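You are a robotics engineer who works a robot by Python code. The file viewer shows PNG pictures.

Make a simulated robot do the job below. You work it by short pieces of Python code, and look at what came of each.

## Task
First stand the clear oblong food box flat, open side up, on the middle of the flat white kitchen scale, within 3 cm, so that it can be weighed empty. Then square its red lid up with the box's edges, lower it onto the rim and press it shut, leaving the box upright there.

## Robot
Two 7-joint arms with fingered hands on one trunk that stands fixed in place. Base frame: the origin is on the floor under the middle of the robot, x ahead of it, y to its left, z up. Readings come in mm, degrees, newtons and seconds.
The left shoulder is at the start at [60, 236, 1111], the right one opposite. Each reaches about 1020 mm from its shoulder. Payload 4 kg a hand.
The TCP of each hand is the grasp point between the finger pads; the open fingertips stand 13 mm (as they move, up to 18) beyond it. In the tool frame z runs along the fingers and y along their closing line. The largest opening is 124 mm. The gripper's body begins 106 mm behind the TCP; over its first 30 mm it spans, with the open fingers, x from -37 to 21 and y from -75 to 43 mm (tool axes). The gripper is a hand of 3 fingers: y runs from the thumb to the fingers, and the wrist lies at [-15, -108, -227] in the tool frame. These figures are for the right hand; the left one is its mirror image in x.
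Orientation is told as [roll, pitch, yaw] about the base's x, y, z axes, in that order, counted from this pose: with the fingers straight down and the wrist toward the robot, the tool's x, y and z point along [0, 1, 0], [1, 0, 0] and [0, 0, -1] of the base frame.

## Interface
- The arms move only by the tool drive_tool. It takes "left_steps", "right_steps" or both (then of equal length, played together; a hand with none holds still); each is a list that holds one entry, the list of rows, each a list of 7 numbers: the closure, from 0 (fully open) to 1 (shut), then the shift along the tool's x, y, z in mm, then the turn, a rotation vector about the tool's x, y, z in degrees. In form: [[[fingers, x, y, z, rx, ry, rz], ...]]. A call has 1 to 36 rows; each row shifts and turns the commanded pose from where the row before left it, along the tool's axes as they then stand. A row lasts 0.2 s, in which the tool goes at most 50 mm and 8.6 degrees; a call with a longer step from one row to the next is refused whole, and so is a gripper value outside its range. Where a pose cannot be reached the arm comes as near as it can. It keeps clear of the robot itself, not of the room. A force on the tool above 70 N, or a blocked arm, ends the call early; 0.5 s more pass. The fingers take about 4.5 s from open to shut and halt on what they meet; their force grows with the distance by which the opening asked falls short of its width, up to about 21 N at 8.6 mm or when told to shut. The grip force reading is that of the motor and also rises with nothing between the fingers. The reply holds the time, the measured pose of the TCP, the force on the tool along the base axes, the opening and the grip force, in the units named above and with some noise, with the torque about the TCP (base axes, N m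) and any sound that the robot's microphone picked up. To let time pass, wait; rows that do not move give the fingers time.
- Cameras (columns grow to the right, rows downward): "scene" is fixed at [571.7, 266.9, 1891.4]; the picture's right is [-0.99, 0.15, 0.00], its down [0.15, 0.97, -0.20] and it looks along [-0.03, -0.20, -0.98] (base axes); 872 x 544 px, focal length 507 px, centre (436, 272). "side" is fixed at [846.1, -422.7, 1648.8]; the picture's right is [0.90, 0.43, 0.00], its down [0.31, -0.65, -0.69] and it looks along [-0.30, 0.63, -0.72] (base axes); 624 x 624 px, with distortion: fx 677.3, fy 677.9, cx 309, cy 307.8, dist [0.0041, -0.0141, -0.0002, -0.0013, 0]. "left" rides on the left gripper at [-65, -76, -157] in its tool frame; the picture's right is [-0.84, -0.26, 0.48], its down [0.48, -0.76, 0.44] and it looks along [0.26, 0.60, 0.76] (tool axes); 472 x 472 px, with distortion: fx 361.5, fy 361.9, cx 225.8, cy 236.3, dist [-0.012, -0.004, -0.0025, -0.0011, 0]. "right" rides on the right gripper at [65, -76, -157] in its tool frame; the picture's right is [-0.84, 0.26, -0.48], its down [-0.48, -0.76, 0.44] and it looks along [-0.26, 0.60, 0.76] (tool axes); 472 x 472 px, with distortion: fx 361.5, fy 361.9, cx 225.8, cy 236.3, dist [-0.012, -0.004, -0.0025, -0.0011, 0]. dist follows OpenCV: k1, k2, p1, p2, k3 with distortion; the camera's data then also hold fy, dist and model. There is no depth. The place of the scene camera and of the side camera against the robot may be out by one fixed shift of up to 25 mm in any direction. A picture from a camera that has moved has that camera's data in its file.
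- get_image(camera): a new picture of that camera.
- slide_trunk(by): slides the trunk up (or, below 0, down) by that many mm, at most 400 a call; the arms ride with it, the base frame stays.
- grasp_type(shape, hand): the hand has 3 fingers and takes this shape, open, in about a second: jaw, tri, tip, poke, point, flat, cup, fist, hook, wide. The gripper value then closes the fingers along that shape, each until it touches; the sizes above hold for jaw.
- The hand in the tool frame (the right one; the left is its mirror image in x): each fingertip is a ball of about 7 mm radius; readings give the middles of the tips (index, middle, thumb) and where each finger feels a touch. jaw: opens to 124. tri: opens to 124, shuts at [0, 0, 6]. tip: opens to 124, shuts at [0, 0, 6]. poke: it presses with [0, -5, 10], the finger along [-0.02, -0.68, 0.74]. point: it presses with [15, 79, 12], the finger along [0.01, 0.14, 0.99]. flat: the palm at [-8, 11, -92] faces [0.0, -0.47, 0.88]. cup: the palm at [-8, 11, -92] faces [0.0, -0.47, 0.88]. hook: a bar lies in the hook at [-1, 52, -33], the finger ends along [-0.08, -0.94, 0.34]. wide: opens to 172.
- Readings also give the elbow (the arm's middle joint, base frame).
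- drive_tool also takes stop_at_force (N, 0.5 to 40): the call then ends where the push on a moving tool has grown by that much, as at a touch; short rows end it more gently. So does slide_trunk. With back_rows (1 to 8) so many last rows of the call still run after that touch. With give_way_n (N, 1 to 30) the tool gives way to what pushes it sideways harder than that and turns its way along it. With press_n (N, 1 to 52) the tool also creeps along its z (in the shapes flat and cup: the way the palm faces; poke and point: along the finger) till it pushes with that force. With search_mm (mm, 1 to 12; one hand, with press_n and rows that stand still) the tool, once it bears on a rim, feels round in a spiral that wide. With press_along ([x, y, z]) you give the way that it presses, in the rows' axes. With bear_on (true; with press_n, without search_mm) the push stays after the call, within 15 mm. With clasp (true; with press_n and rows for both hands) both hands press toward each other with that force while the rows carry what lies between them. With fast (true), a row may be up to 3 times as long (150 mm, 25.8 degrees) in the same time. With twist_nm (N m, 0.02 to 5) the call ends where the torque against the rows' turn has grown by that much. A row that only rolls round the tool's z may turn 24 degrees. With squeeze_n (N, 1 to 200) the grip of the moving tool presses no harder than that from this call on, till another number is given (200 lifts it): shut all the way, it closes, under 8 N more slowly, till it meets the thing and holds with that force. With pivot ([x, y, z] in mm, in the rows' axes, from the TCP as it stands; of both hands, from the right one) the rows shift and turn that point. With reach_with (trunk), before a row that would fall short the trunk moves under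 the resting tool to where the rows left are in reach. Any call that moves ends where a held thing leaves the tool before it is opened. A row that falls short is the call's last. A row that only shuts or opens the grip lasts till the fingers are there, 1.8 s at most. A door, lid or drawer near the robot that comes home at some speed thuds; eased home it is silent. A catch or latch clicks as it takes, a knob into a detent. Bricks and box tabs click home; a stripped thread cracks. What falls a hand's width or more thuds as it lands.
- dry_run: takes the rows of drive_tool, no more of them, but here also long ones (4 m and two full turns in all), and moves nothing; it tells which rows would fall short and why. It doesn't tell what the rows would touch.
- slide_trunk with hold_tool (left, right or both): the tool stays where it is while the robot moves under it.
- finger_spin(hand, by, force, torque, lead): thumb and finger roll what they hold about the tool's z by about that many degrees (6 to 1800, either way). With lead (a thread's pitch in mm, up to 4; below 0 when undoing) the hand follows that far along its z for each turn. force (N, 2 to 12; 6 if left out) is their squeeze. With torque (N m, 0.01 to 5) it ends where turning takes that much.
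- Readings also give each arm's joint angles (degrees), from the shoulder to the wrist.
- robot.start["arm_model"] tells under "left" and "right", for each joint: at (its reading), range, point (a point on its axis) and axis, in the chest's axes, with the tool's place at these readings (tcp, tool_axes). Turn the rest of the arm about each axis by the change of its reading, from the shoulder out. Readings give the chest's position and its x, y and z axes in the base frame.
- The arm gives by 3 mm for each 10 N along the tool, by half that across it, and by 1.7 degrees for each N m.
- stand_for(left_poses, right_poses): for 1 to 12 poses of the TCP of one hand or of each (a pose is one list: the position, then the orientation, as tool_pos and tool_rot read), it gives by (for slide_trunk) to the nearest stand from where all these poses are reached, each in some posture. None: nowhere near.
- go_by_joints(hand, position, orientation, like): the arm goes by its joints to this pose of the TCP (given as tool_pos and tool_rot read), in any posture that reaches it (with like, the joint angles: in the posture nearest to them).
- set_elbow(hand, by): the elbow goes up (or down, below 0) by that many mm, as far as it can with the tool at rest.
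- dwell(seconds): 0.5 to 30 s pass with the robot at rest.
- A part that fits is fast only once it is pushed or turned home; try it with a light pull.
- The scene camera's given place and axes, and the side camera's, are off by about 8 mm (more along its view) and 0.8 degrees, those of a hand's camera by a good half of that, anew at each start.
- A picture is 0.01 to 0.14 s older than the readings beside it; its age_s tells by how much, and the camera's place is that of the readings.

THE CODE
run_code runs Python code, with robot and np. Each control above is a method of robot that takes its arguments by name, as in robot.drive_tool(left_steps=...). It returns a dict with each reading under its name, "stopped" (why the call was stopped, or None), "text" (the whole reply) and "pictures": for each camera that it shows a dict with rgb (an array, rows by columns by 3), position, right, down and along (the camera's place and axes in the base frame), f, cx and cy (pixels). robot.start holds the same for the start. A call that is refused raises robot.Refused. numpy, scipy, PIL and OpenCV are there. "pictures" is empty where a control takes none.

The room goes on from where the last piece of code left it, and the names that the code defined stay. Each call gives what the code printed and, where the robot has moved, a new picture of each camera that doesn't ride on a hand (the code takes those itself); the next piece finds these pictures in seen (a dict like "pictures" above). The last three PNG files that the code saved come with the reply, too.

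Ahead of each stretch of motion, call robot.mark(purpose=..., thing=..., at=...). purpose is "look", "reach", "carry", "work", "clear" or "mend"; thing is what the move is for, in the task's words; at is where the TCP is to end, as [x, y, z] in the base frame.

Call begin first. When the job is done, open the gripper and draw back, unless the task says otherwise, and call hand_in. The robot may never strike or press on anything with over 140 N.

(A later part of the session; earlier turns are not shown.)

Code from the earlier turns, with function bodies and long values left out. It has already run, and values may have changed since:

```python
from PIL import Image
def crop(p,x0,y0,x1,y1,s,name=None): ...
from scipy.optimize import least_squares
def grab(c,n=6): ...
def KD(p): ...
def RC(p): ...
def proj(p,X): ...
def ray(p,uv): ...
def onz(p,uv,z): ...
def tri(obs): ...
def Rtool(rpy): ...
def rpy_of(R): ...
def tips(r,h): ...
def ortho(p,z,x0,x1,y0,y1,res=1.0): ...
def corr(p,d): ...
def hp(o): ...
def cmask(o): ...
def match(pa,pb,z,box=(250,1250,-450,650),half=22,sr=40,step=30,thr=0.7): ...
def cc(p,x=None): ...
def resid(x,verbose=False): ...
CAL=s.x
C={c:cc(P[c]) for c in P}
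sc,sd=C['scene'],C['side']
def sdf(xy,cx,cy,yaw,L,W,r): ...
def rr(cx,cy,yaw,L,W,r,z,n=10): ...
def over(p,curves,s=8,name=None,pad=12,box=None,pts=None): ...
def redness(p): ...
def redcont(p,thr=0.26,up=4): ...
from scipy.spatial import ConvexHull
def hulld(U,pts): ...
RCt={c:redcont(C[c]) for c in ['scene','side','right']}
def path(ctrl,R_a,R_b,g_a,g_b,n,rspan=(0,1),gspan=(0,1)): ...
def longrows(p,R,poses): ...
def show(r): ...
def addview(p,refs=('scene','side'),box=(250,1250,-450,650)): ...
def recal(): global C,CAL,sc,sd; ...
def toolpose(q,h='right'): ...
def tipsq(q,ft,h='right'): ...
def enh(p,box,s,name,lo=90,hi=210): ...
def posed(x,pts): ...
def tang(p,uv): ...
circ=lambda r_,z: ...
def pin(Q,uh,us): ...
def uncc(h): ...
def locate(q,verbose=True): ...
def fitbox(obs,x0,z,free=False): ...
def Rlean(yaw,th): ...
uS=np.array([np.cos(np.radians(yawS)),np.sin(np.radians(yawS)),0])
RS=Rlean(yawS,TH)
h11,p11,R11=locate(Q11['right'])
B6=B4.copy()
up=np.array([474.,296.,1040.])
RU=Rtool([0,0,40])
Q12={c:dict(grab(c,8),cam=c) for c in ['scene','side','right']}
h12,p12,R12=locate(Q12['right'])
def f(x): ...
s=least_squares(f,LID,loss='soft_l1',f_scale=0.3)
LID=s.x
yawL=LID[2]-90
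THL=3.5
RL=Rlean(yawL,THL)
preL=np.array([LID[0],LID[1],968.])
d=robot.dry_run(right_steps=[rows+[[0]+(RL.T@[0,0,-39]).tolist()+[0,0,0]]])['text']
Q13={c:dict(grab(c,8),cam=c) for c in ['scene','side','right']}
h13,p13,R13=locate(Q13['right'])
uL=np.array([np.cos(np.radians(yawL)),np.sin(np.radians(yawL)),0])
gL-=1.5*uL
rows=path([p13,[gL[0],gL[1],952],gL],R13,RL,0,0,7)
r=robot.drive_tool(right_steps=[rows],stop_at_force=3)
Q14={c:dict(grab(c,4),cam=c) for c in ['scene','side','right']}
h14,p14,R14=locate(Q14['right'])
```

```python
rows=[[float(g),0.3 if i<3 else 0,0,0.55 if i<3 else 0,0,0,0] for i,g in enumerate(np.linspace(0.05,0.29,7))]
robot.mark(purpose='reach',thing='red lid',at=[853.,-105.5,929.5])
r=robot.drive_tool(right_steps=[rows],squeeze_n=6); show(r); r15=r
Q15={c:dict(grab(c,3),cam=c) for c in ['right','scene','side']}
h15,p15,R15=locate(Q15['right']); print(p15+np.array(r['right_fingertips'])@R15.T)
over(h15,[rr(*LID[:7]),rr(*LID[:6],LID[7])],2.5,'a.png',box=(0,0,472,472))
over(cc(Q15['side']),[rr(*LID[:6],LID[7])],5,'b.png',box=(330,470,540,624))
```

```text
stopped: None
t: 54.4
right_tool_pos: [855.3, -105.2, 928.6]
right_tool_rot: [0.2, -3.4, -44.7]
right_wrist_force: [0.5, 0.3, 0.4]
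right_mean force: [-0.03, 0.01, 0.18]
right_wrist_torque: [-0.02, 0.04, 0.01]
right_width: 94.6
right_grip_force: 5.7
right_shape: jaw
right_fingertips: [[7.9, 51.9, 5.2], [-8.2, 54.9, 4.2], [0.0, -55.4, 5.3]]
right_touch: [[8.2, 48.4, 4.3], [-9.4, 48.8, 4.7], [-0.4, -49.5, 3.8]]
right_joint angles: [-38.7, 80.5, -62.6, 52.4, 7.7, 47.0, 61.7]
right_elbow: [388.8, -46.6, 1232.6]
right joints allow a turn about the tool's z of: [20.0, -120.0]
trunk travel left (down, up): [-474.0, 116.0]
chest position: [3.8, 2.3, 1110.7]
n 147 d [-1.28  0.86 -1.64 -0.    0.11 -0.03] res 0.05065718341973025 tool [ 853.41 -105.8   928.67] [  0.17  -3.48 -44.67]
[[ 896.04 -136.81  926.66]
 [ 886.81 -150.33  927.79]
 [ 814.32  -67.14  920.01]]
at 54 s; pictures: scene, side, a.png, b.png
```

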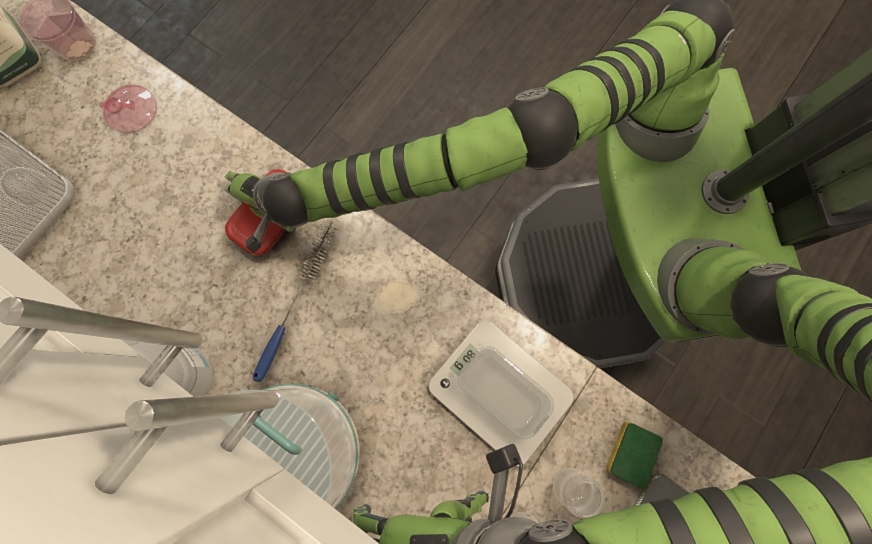

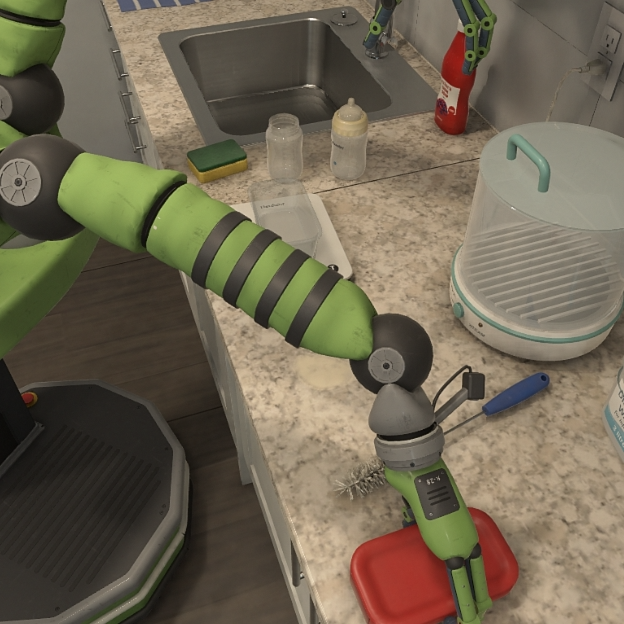

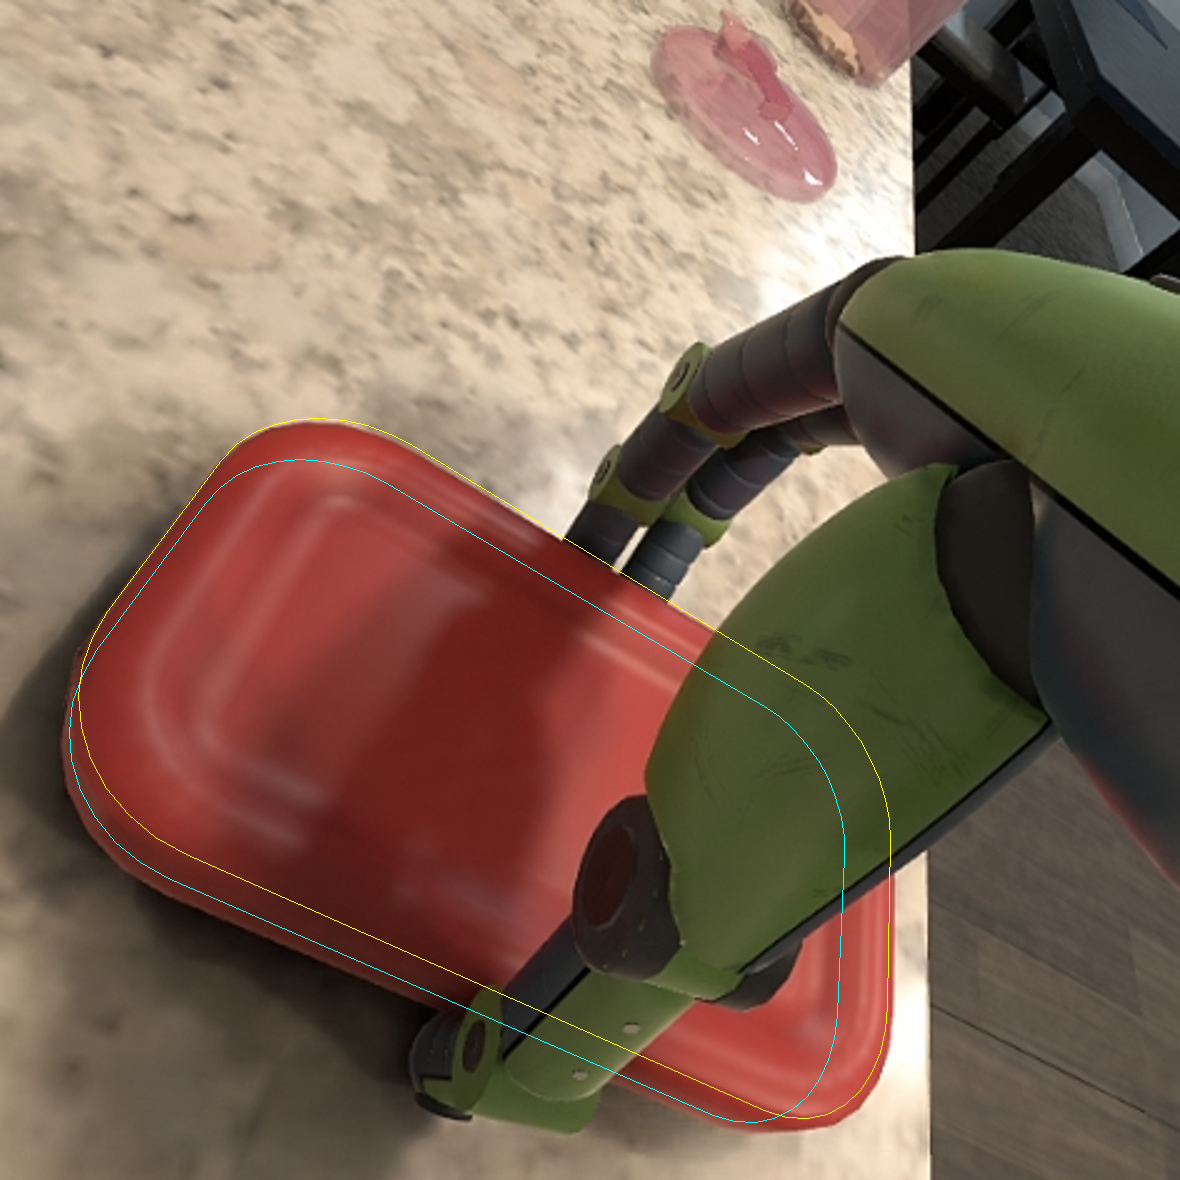

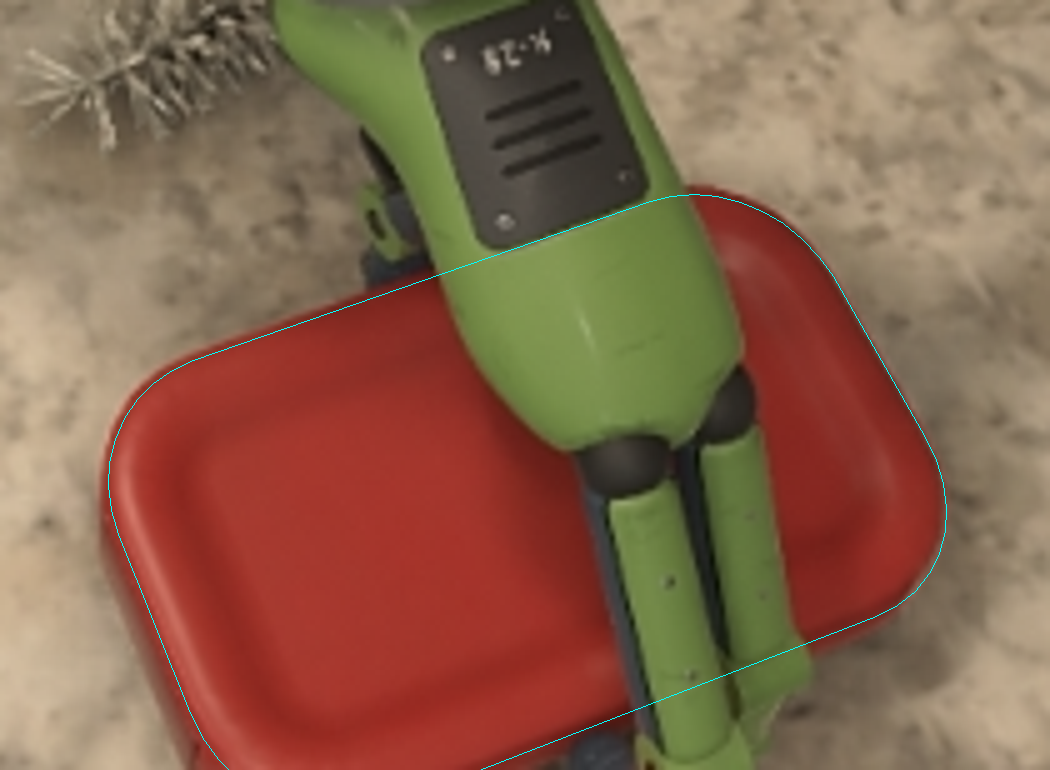

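```python
robot.mark(purpose='carry',thing='red lid',at=[471.,300.,990.])
tgt=p15+[-5,4,28]
rows=path([p15,p15+[0,0,18],tgt],R15,R15,0.29,0.29,5)
r=robot.drive_tool(right_steps=[rows]); show(r); r16=r
Q16={c:dict(grab(c,3),cam=c) for c in ['right','scene','side']}
h16,p16,R16=locate(Q16['right'])
LT=[(rr(*LID[:6],z)-p15)@R15 for z in LID[6:8]]
over(h16,[p16+x@R16.T for x in LT],2.5,'a.png',box=(0,0,472,472))
over(cc(Q16['side']),[p16+x@R16.T for x in LT],5,'b.png',box=(330,460,540,624))
```

```text
rows 5 max step 8.6 0.0
stopped: stopped in row 5 (right hand): the held thing left the tool; the commanded pose is now the measured one
t: 56.2
right_tool_pos: [849.3, -102.0, 955.4]
right_tool_rot: [-0.4, -3.6, -44.7]
right_wrist_force: [0.0, 0.1, 0.4]
right_wrist_torque: [0.0, 0.0, -0.01]
right_width: 89.6
right_grip_force: 0.1
right_shape: jaw
right_fingertips: [[8.4, 49.5, 5.1], [-8.6, 51.5, 5.1], [0.6, -50.2, 6.2]]
right_joint angles: [-40.5, 79.2, -64.7, 52.9, 9.3, 49.1, 59.9]
right_elbow: [381.5, -39.1, 1244.7]
right joints allow a turn about the tool's z of: [20.0, -120.0]
trunk travel left (down, up): [-474.0, 116.0]
chest position: [3.7, 2.3, 1110.7]
stopped in row 5 (right hand): the held thing left the tool; the commanded pose is now the measured one
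n 195 d [ 0.59 -0.14 -1.35  0.03  0.19 -0.02] res 0.0480795538084422 tool [ 847.95 -101.72  956.21] [ -0.28  -3.65 -44.69]
at 56 s; pictures: scene, side, a.png, b.png
```

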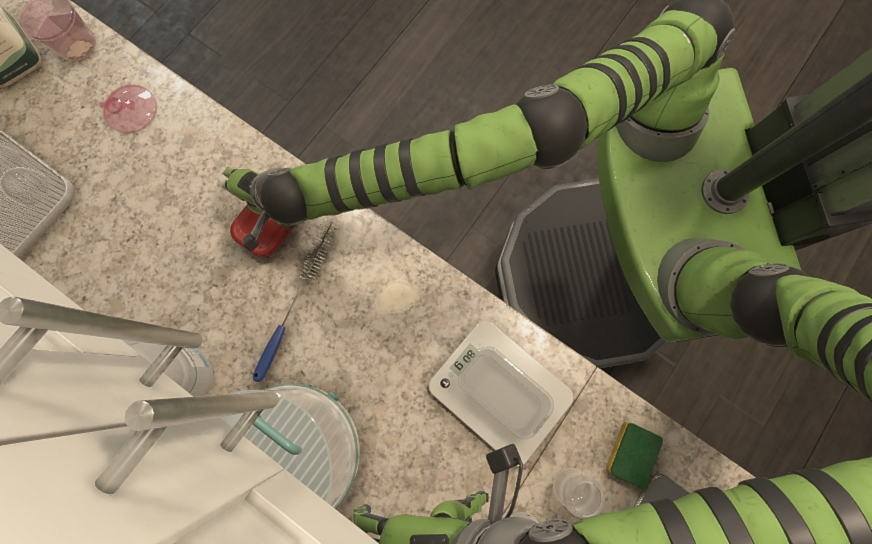

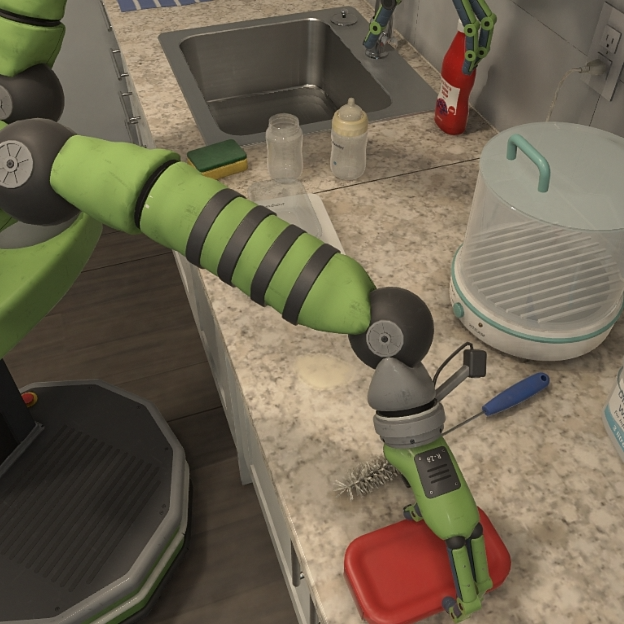

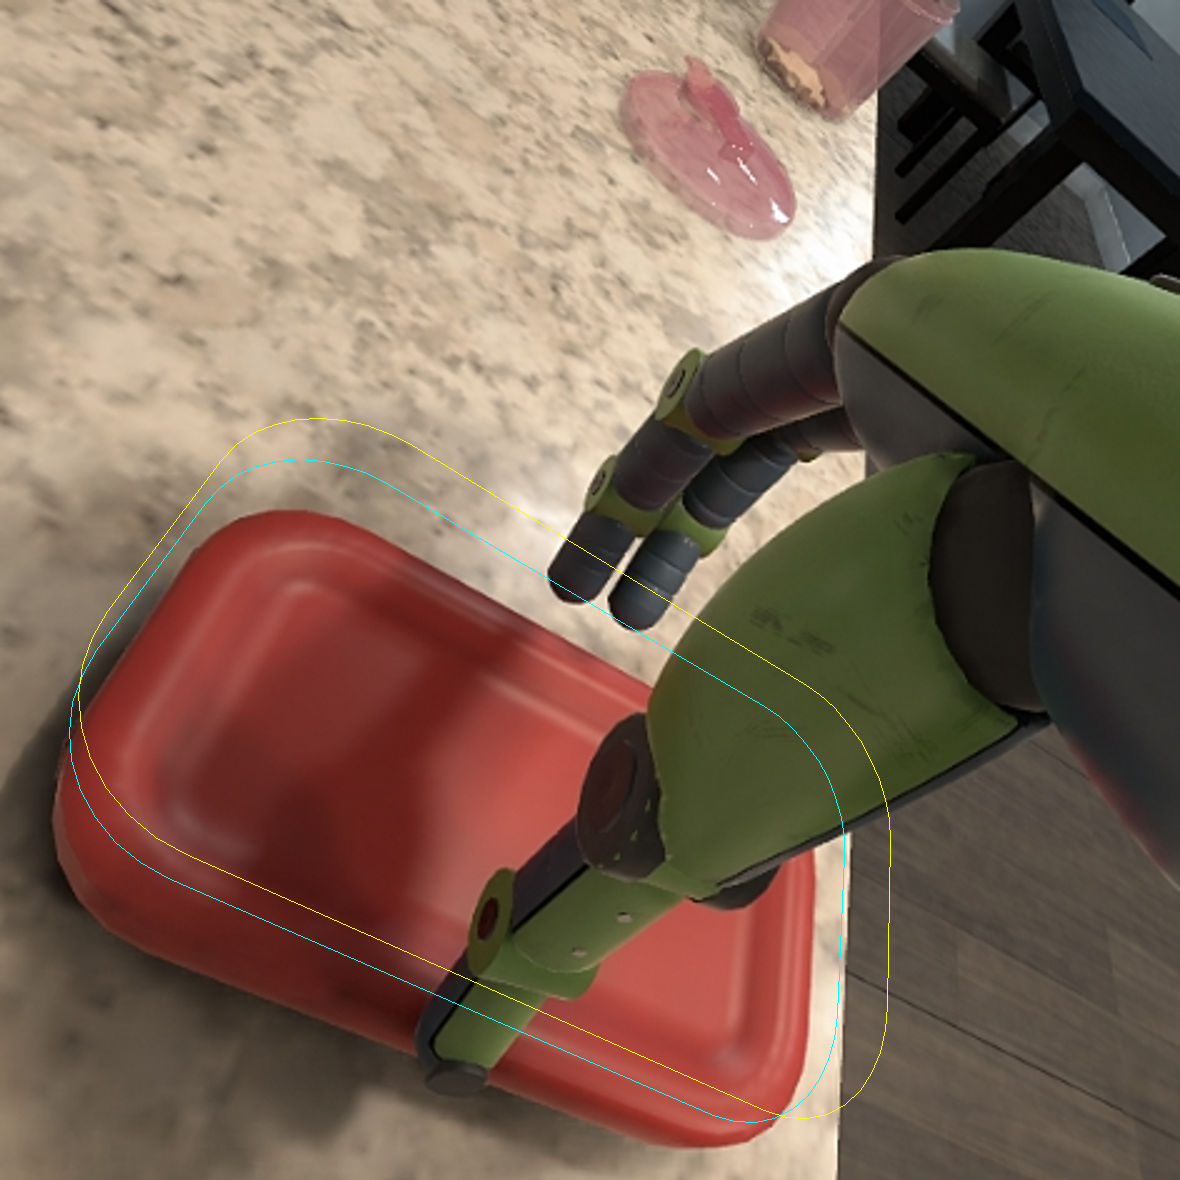

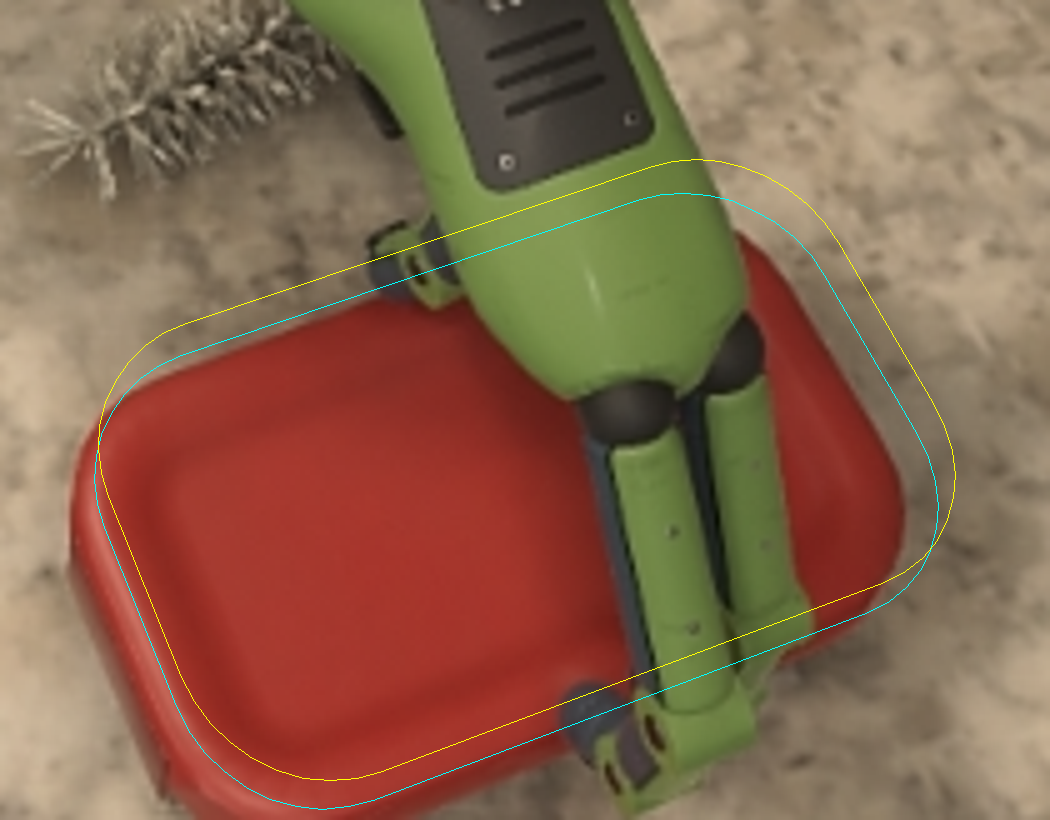

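```python
robot.mark(purpose='mend',thing='red lid',at=p16.tolist())
ims=[np.array(crop(Q16['right'],140,252,320,472,2))]
for g in (0.26,0.233,0.205):
    r=robot.drive_tool(right_steps=[[[g,0,0,0,0,0,0]]]); print(g,r['t'],r['right_width'],r['right_fingertips'])
    q=grab('right',1); ims.append(np.array(crop(q,140,252,320,472,2)))
ims.append(np.array(crop(Q15['right'],140,252,320,472,2)))
Image.fromarray(np.clip(np.hstack(ims)*1.6,0,255).astype(np.uint8)).save('a.png')
```

```text
0.26 56.6 90.1 [[7.3, 51.8, 4.8], [-8.8, 53.2, 4.6], [0.0, -53.4, 4.2]]
0.233 57.2 94.4 [[7.9, 54.2, 4.8], [-8.8, 54.9, 4.8], [-0.4, -57.4, 5.8]]
0.205 57.8 97.2 [[7.7, 56.8, 5.1], [-9.5, 56.0, 4.7], [-1.0, -57.2, 3.8]]
at 58 s; pictures: scene, side, a.png
```

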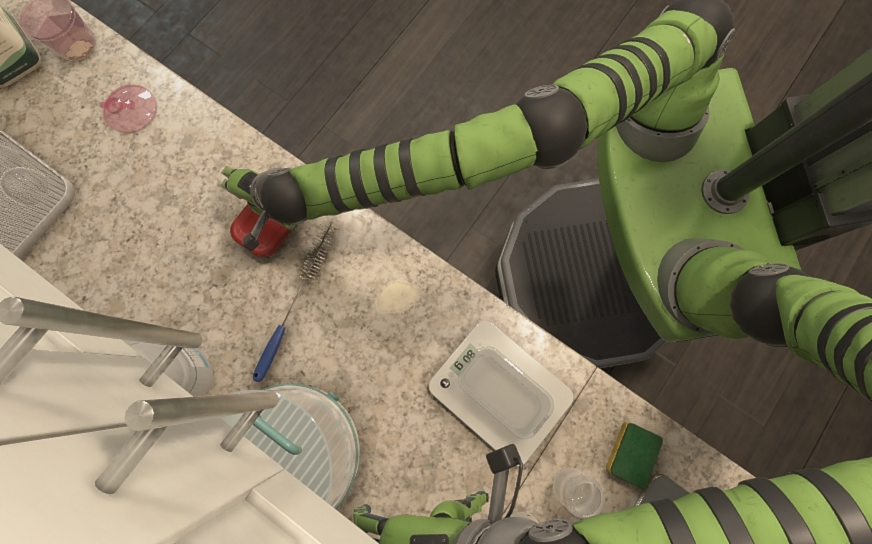

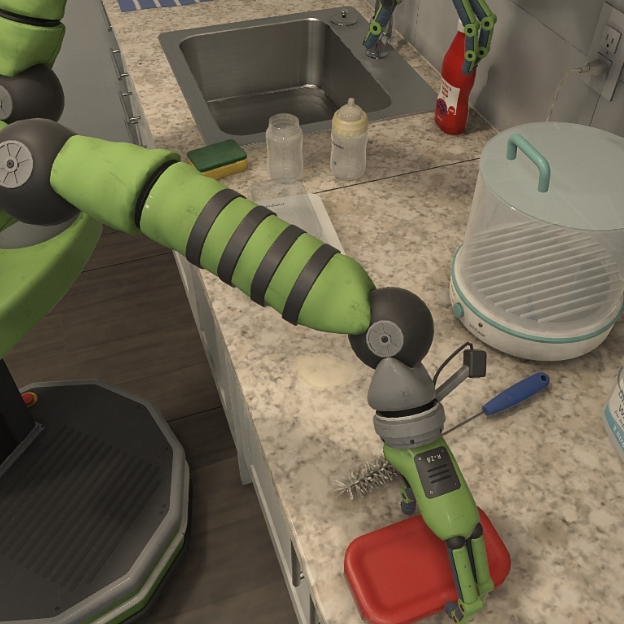

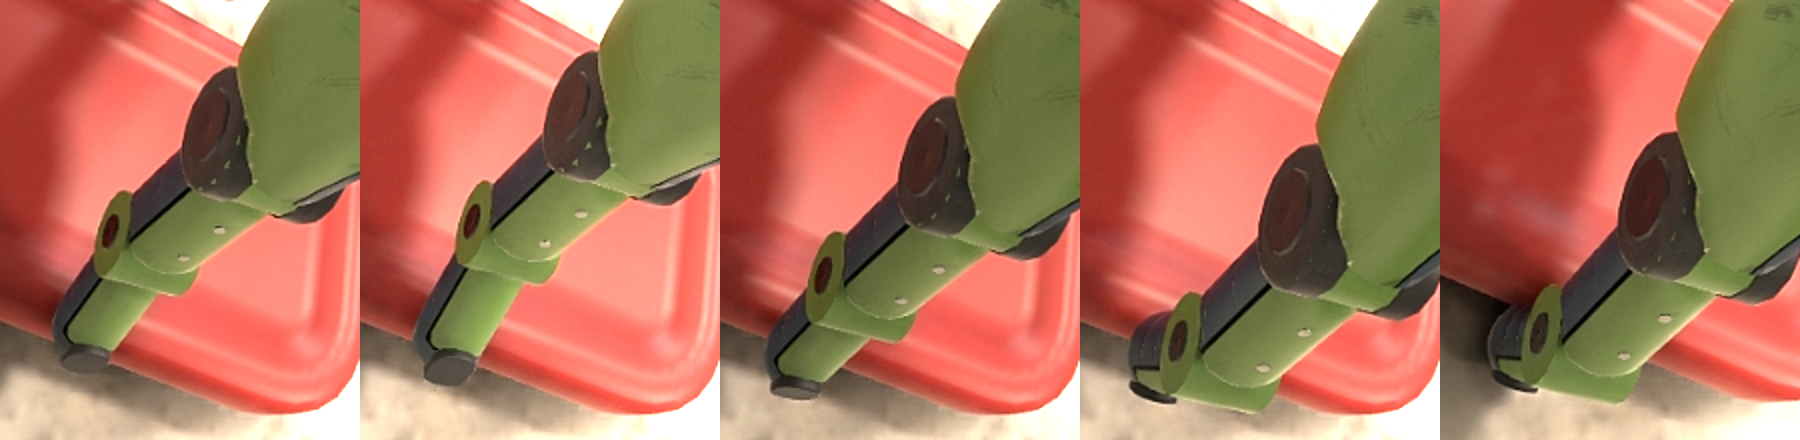

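```python
from scipy.ndimage import map_coordinates
def rededge(p,X,sr=6,step=2.5):
    U=proj(p,X); h=ConvexHull(U); V=U[h.vertices]; V=np.vstack([V,V[:1]])
    L=np.r_[0,np.cumsum(np.linalg.norm(np.diff(V,axis=0),axis=1))]; t=np.arange(0,L[-1],step)
    pt=lambda t:np.c_[np.interp(t%L[-1],L,V[:,0]),np.interp(t%L[-1],L,V[:,1])]
    Qp=pt(t); T=pt(t+1.5)-pt(t-1.5); N=np.c_[T[:,1],-T[:,0]]; N/=np.linalg.norm(N,axis=1,keepdims=True)
    if np.mean(np.sum(N*(Qp-Qp.mean(0)),1))<0: N=-N
    a=np.asarray(p['rgb'],float); ds=np.arange(-sr-3,sr+3.01,0.25); out=[]
    H,W=a.shape[:2]
    for q,n in zip(Qp,N):
        S=q+ds[:,None]*n
        if S.min()<1 or S[:,0].max()>W-1 or S[:,1].max()>H-1: continue
        c=np.array([map_coordinates(a[...,k],[S[:,1]-.5,S[:,0]-.5],order=1) for k in range(3)]).T
        rd=(c[:,0]-c[:,1])/(c[:,0]+c[:,1]+6)
        k=[i for i in range(12,len(ds)-12) if rd[i]>=0.23>rd[i+1]]
        if not k: continue
        i=k[-1]; ci,co=c[i-7],c[i+8]
        if rd[i-9]<0.27 or not(0.02<rd[i+11]<0.17) or co[1]>1.55*co[2]: continue
        if np.linalg.norm(ci-co)>25:
            al=((c[i-7:i+9]-co)@(ci-co))/((ci-co)@(ci-co)); j=np.argmax(al<0.5)
            d=ds[i-7+j-1]+0.25*(al[j-1]-.5)/(al[j-1]-al[j])
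        else: d=ds[i]
        out.append(q+d*n)
    return np.array(out).reshape(-1,2)
def lidmodel(sh):
    L,W,r_,z0,z1,a=sh
    return np.vstack([rr(0,0,0,L,W,r_,z0)]+[rr(0,0,0,L-2*a*(1-np.cos(t)),W-2*a*(1-np.cos(t)),r_-a*(1-np.cos(t)),z1-a+a*np.sin(t)) for t in np.radians([0,30,60,90])])
sh=np.array([170,98.5,29.5,9,26,4.]); x0=np.r_[LID[:3],sh]
views=[C['scene'],C['side'],C['right'],h13,h14]
for it in range(2):
    X=posed(np.r_[x0[:2],CAL[24],0,0,x0[2]],lidmodel(x0[3:])); E=[rededge(p,X) for p in views]
    def f(x):
        X=posed(np.r_[x[:2],CAL[24],0,0,x[2]],lidmodel(x[3:])); return np.concatenate([hulld(proj(p,X),e) for p,e in zip(views,E)])
    s=least_squares(f,x0,loss='cauchy',f_scale=0.4); x0=s.x; print(x0,[len(e) for e in E],np.median(abs(s.fun)))
LSH=x0[3:]; LM=lidmodel(LSH)
def fitlid(views,x,flat=False,srs=(12,5,4),prior=None):
    x=np.array(x,float); xi=x.copy()
    for sr in srs:
        E=[rededge(p,posed(x,LM),sr) for p in views]
        w=np.array([0,0,100,100,100,0]) if flat else (np.zeros(6) if prior is None else np.array(prior))
        def f(x):
            X=posed(x,LM); return np.concatenate([hulld(proj(p,X),e) for p,e in zip(views,E) if len(e)]+[(x-xi)*w])
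        s=least_squares(f,x,loss='soft_l1' if sr>6 else 'cauchy',f_scale=0.5); x=s.x
    print('lid',x,[len(e) for e in E],[round(float(np.median(abs(hulld(proj(p,posed(x,LM)),e)))),2) for p,e in zip(views,E) if len(e)]); return x
Q17={c:dict(grab(c,4),cam=c) for c in ['right','scene','side']}
h17,p17,R17=locate(Q17['right'])
L2=fitlid([h17,cc(Q17['scene']),cc(Q17['side'])],[847,-111,CAL[24],0,0,47],flat=True)
over(h17,[posed(L2,LM[:40]),posed(L2,LM[80:120])],2.5,'a.png',box=(0,150,400,472))
```

```text
[ 854.7  -106.8    45.28  169.92   97.89   30.11   10.66   26.25    2.28] [102, 142, 143, 230, 275] 0.18531571150790072
[ 854.7  -106.79   45.29  169.95   97.92   30.13   10.77   26.37    2.48] [102, 144, 142, 238, 272] 0.1858357512211768
n 193 d [ 0.57 -0.06 -1.29  0.04  0.17 -0.02] res 0.045694795536974205 tool [ 847.98 -101.82  956.02] [ -0.26  -3.66 -44.69]
lid [ 844.83 -102.25  910.04    0.     -0.     46.56] [241, 41, 112] [0.2, 0.14, 0.23]
at 58 s; pictures: a.png
```

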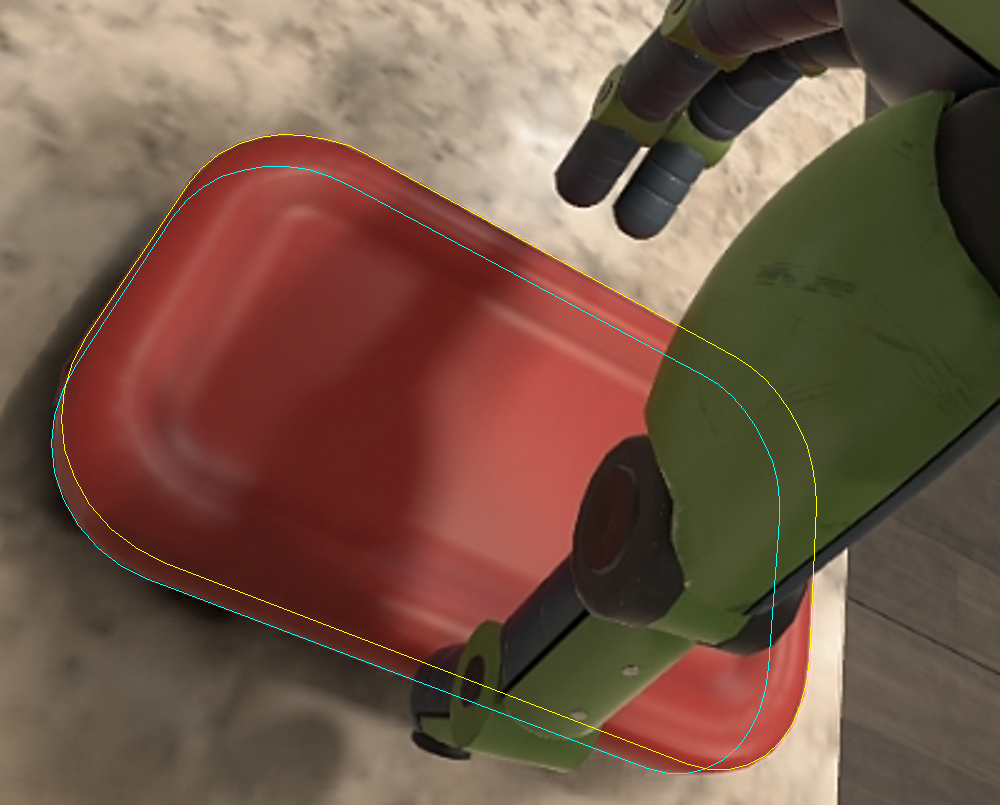

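```python
yawG=L2[5]-90+14; RG=Rtool([0,0,yawG]); gG=np.r_[L2[:2],932.6]-RG@[1.5,0.8,0]
br=onz(sc,np.array([(332,222),(306,280)]),928); th=gG+RG@[0,-70,0]
dd=min(np.linalg.norm((br[0]+t*(br[1]-br[0])-th)[:2]) for t in np.linspace(0,1,20)); print('thumb to brush axis',dd); assert dd>30
rows=[[0,0,0,0,0,0,0]]+path([p17,[gG[0],gG[1],953],gG],R17,RG,0,0,8,rspan=(0,0.65))
robot.mark(purpose='mend',thing='red lid',at=gG.tolist())
r=robot.drive_tool(right_steps=[rows],stop_at_force=3); show(r)
q=dict(grab('right',2),cam='right'); h18,p18,R18=locate(q); print(gG,yawG); print(p18+np.array(r['right_fingertips'])@R18.T)
over(h18,[posed(L2,LM[:40]),posed(L2,LM[80:120])],2,'a.png',box=(0,0,472,472))
```

```text
thumb to brush axis 43.508266076217325
rows 8 max step 4.5 4.5
stopped: None
t: 60.7
right_tool_pos: [844.6, -102.6, 933.1]
right_tool_rot: [0.0, 0.2, -29.5]
right_wrist_force: [0.7, 0.4, -0.4]
right_wrist_torque: [0.0, 0.0, 0.0]
right_width: 117.0
right_grip_force: 0.0
right_shape: jaw
right_fingertips: [[7.9, 69.1, 5.1], [-8.8, 68.8, 5.0], [0.2, -68.4, 1.7]]
right_joint angles: [-38.2, 73.4, -55.3, 60.4, 9.3, 36.7, 42.9]
right_elbow: [384.6, -64.8, 1270.8]
right joints allow a turn about the tool's z of: [40.0, -100.0]
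trunk travel left (down, up): [-474.0, 116.0]
chest position: [3.8, 2.2, 1110.7]
n 188 d [-0.92  0.73 -1.03  0.02  0.07  0.09] res 0.04431012735520312 tool [ 843.78 -103.34  932.83] [  0.02   0.07 -29.58]
[ 843.4  -103.16  932.6 ] -29.44482759410817
[[ 907.76 -130.58  927.65]
 [ 899.26 -144.95  927.74]
 [ 784.39  -69.39  931.21]]
at 61 s; pictures: scene, side, a.png
```

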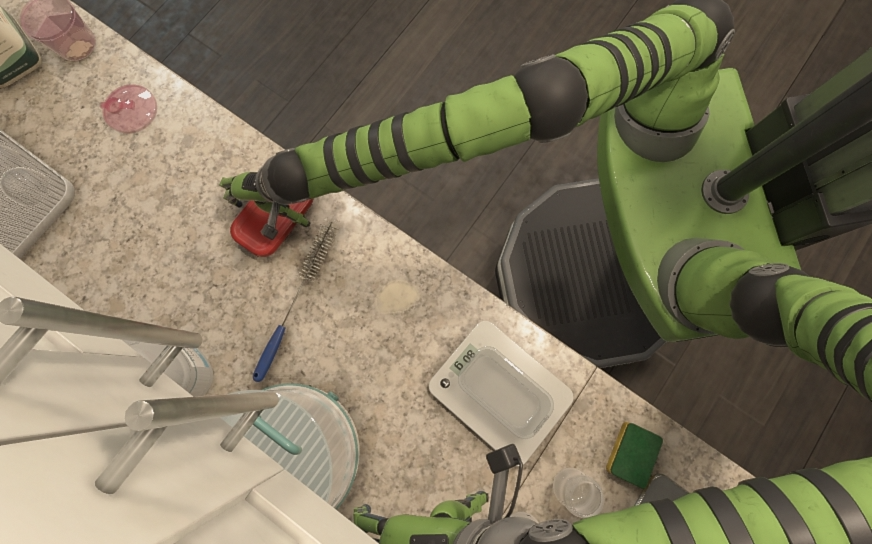

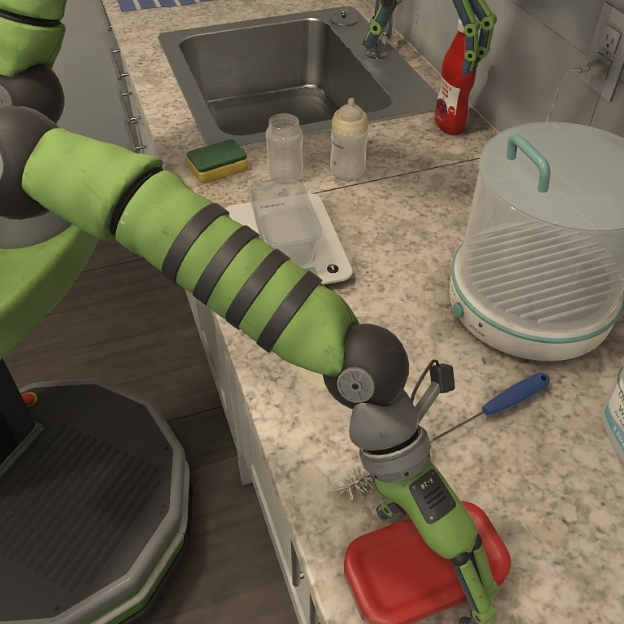

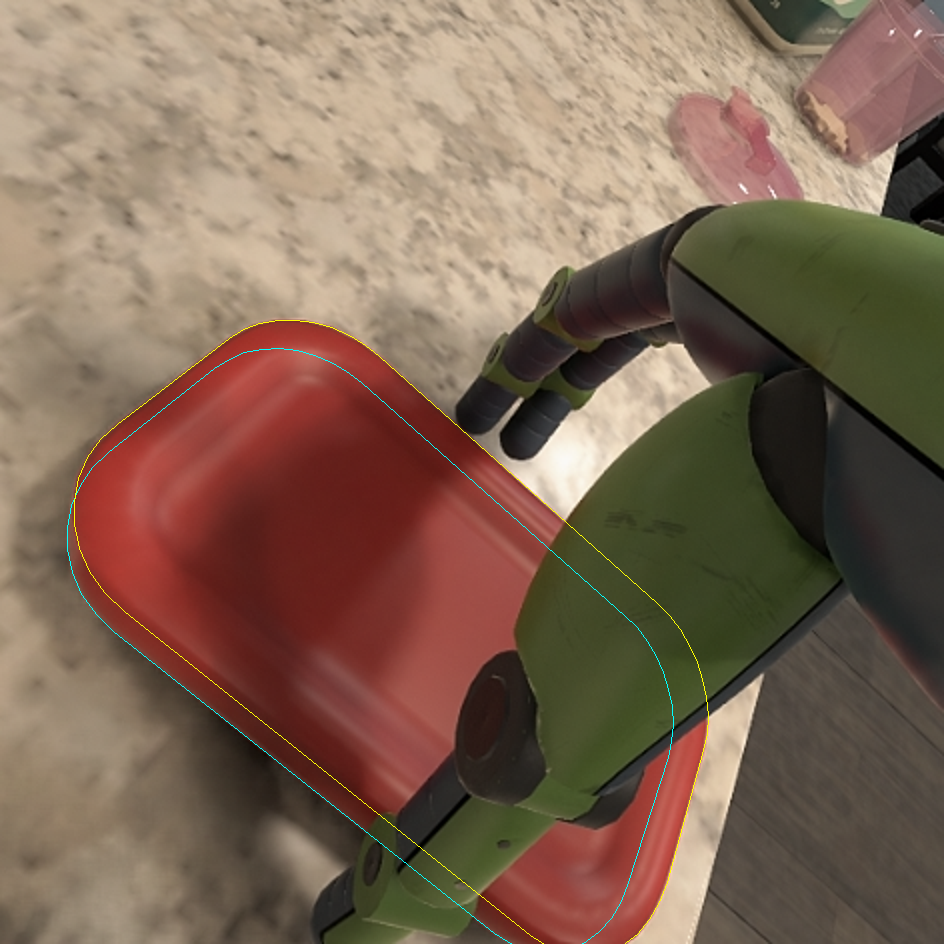

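```python
robot.mark(purpose='reach',thing='red lid',at=gG.tolist())
GL=0.222
r=robot.drive_tool(right_steps=[[[float(g),0,0,0,0,0,0] for g in (0.06,0.12,0.155,0.19,GL)]],squeeze_n=7); show(r); r19=r
Q19={c:dict(grab(c,3),cam=c) for c in ['right','scene','side']}
h19,p19,R19=locate(Q19['right']); print(p19+np.array(r['right_fingertips'])@R19.T)
L3=fitlid([h19,cc(Q19['scene']),cc(Q19['side'])],L2)
over(h19,[posed(L3,LM[:40]),posed(L3,LM[80:120])],2.5,'a.png',box=(0,0,472,472))
```

```text
stopped: None
t: 63.8
right_tool_pos: [844.7, -102.6, 933.1]
right_tool_rot: [0.1, 0.1, -29.5]
right_wrist_force: [-0.6, 0.1, 0.4]
right_mean force: [-0.01, -0.02, 0.01]
right_wrist_torque: [-0.01, -0.01, -0.01]
right_width: 94.8
right_grip_force: 2.2
right_shape: jaw
right_fingertips: [[8.3, 55.1, 4.7], [-8.5, 52.7, 4.5], [0.2, -58.6, 4.6]]
right_touch: [[8.6, 50.0, 4.5], [-8.1, 46.7, 5.5], [-1.8, -52.1, 1.3]]
right_joint angles: [-38.2, 73.4, -55.3, 60.4, 9.3, 36.7, 42.9]
right_elbow: [384.6, -64.8, 1270.8]
right joints allow a turn about the tool's z of: [40.0, -100.0]
trunk travel left (down, up): [-474.0, 116.0]
chest position: [3.8, 2.2, 1110.7]
n 188 d [-0.89  0.76 -1.05  0.02  0.06  0.08] res 0.04489354228724097 tool [ 843.78 -103.35  932.85] [  0.03   0.05 -29.58]
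[[ 895.79 -123.33  928.1 ]
 [ 885.41 -136.76  928.3 ]
 [ 792.91  -74.25  928.31]]
lid [ 843.42 -101.8   911.35    1.43   -0.46   48.11] [248, 57, 113] [0.15, 0.16, 0.25]
at 64 s; pictures: scene, side, a.png
```

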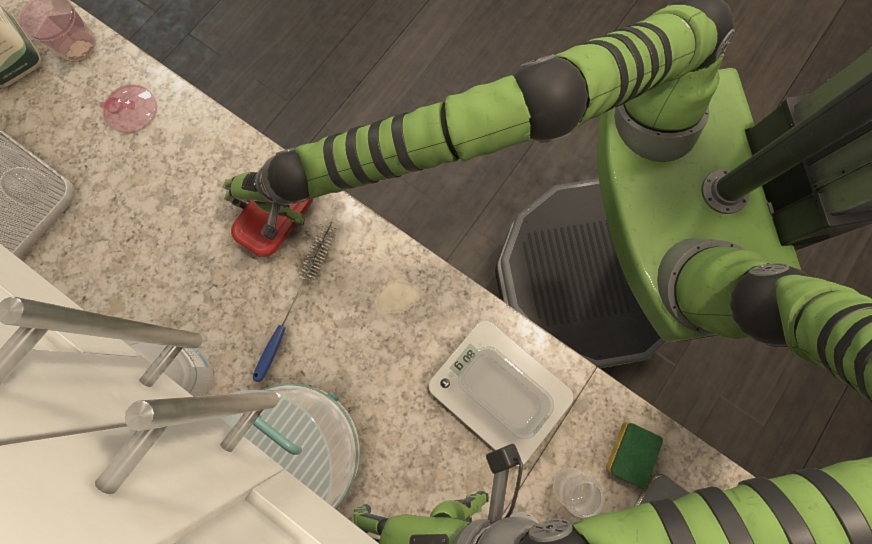

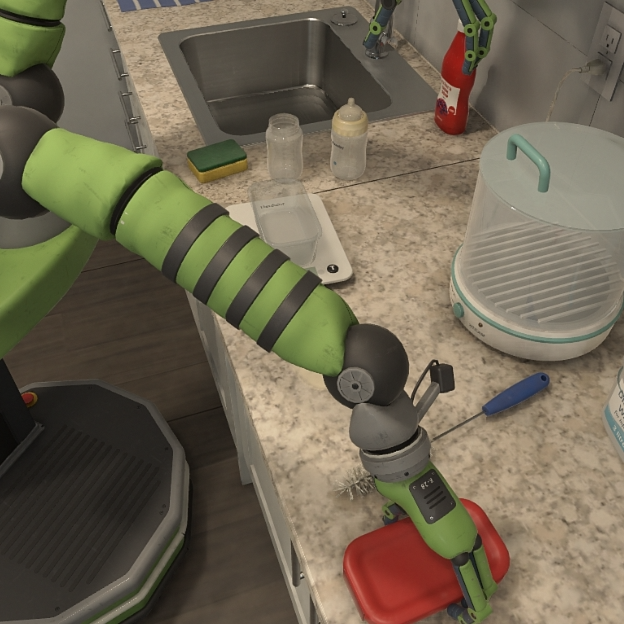

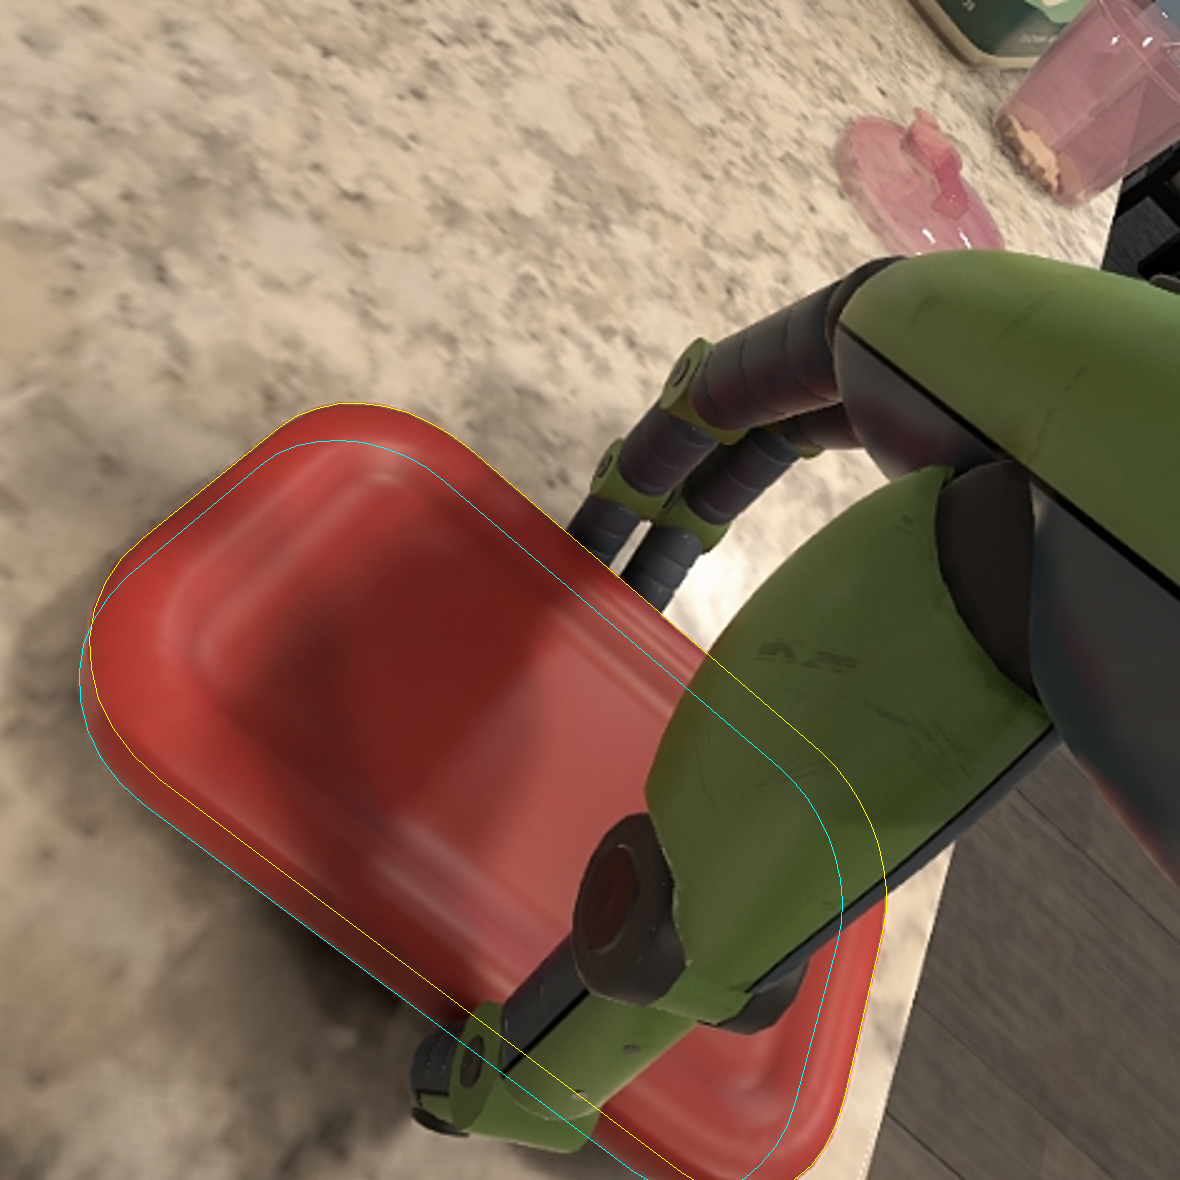

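```python
GL=0.25
r=robot.drive_tool(right_steps=[[[GL,0,0,0,0,0,0]]],squeeze_n=7); show(r)
robot.mark(purpose='carry',thing='red lid',at=[471.,300.,1000.])
r=robot.drive_tool(right_steps=[[[GL,0,0,-d,0,0,0] for d in (1,2,3,3,2)]]); show(r); r20=r
Q20={c:dict(grab(c,3),cam=c) for c in ['right','scene','side']}
h20,p20,R20=locate(Q20['right'])
L4=fitlid([h20,cc(Q20['scene']),cc(Q20['side'])],L3+np.r_[p20-p19,0,0,0])
over(h20,[posed(L4,LM[:40]),posed(L4,LM[80:120])],2.5,'a.png',box=(0,0,472,472))
```

```text
stopped: None
t: 64.2
right_tool_pos: [844.7, -102.6, 933.2]
right_tool_rot: [0.1, 0.1, -29.5]
right_wrist_force: [0.7, 0.3, -0.5]
right_mean force: [-0.43, -0.09, 0.31]
right_wrist_torque: [0.0, -0.02, 0.0]
right_width: 94.7
right_grip_force: 4.7
right_shape: jaw
right_fingertips: [[8.3, 55.1, 4.7], [-8.5, 52.7, 4.5], [0.2, -58.6, 4.6]]
right_touch: [[9.2, 50.1, 4.9], [-7.4, 47.5, 4.6], [-1.0, -53.0, 1.6]]
right_joint angles: [-38.2, 73.4, -55.3, 60.4, 9.3, 36.7, 42.9]
right_elbow: [384.6, -64.8, 1270.8]
right joints allow a turn about the tool's z of: [40.0, -100.0]
trunk travel left (down, up): [-474.0, 116.0]
chest position: [3.8, 2.2, 1110.7]
stopped: None
t: 65.7
right_tool_pos: [844.2, -102.8, 943.0]
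right_tool_rot: [0.1, 0.1, -29.5]
right_wrist_force: [-0.7, -1.3, 0.0]
right_wrist_torque: [-0.02, 0.02, -0.01]
right_width: 94.8
right_grip_force: 3.9
right_shape: jaw
right_fingertips: [[8.3, 55.1, 4.7], [-8.5, 52.7, 4.5], [0.2, -58.6, 4.6]]
right_touch: [[9.8, 51.1, 5.0], [-7.9, 46.7, 4.9], [-0.3, -51.1, 0.4]]
right_joint angles: [-38.6, 72.5, -55.4, 60.6, 9.0, 37.3, 42.6]
right_elbow: [382.7, -66.2, 1275.9]
right joints allow a turn about the tool's z of: [40.0, -100.0]
trunk travel left (down, up): [-474.0, 116.0]
chest position: [3.8, 2.2, 1110.7]
n 206 d [-1.04  0.56 -1.12  0.08  0.11 -0.08] res 0.04284177051152938 tool [ 842.64 -103.54  943.43] [  0.03   0.04 -29.56]
lid [ 842.69 -101.83  921.67    1.25   -1.17   48.02] [248, 59, 118] [0.17, 0.11, 0.14]
at 66 s; pictures: scene, side, a.png
```

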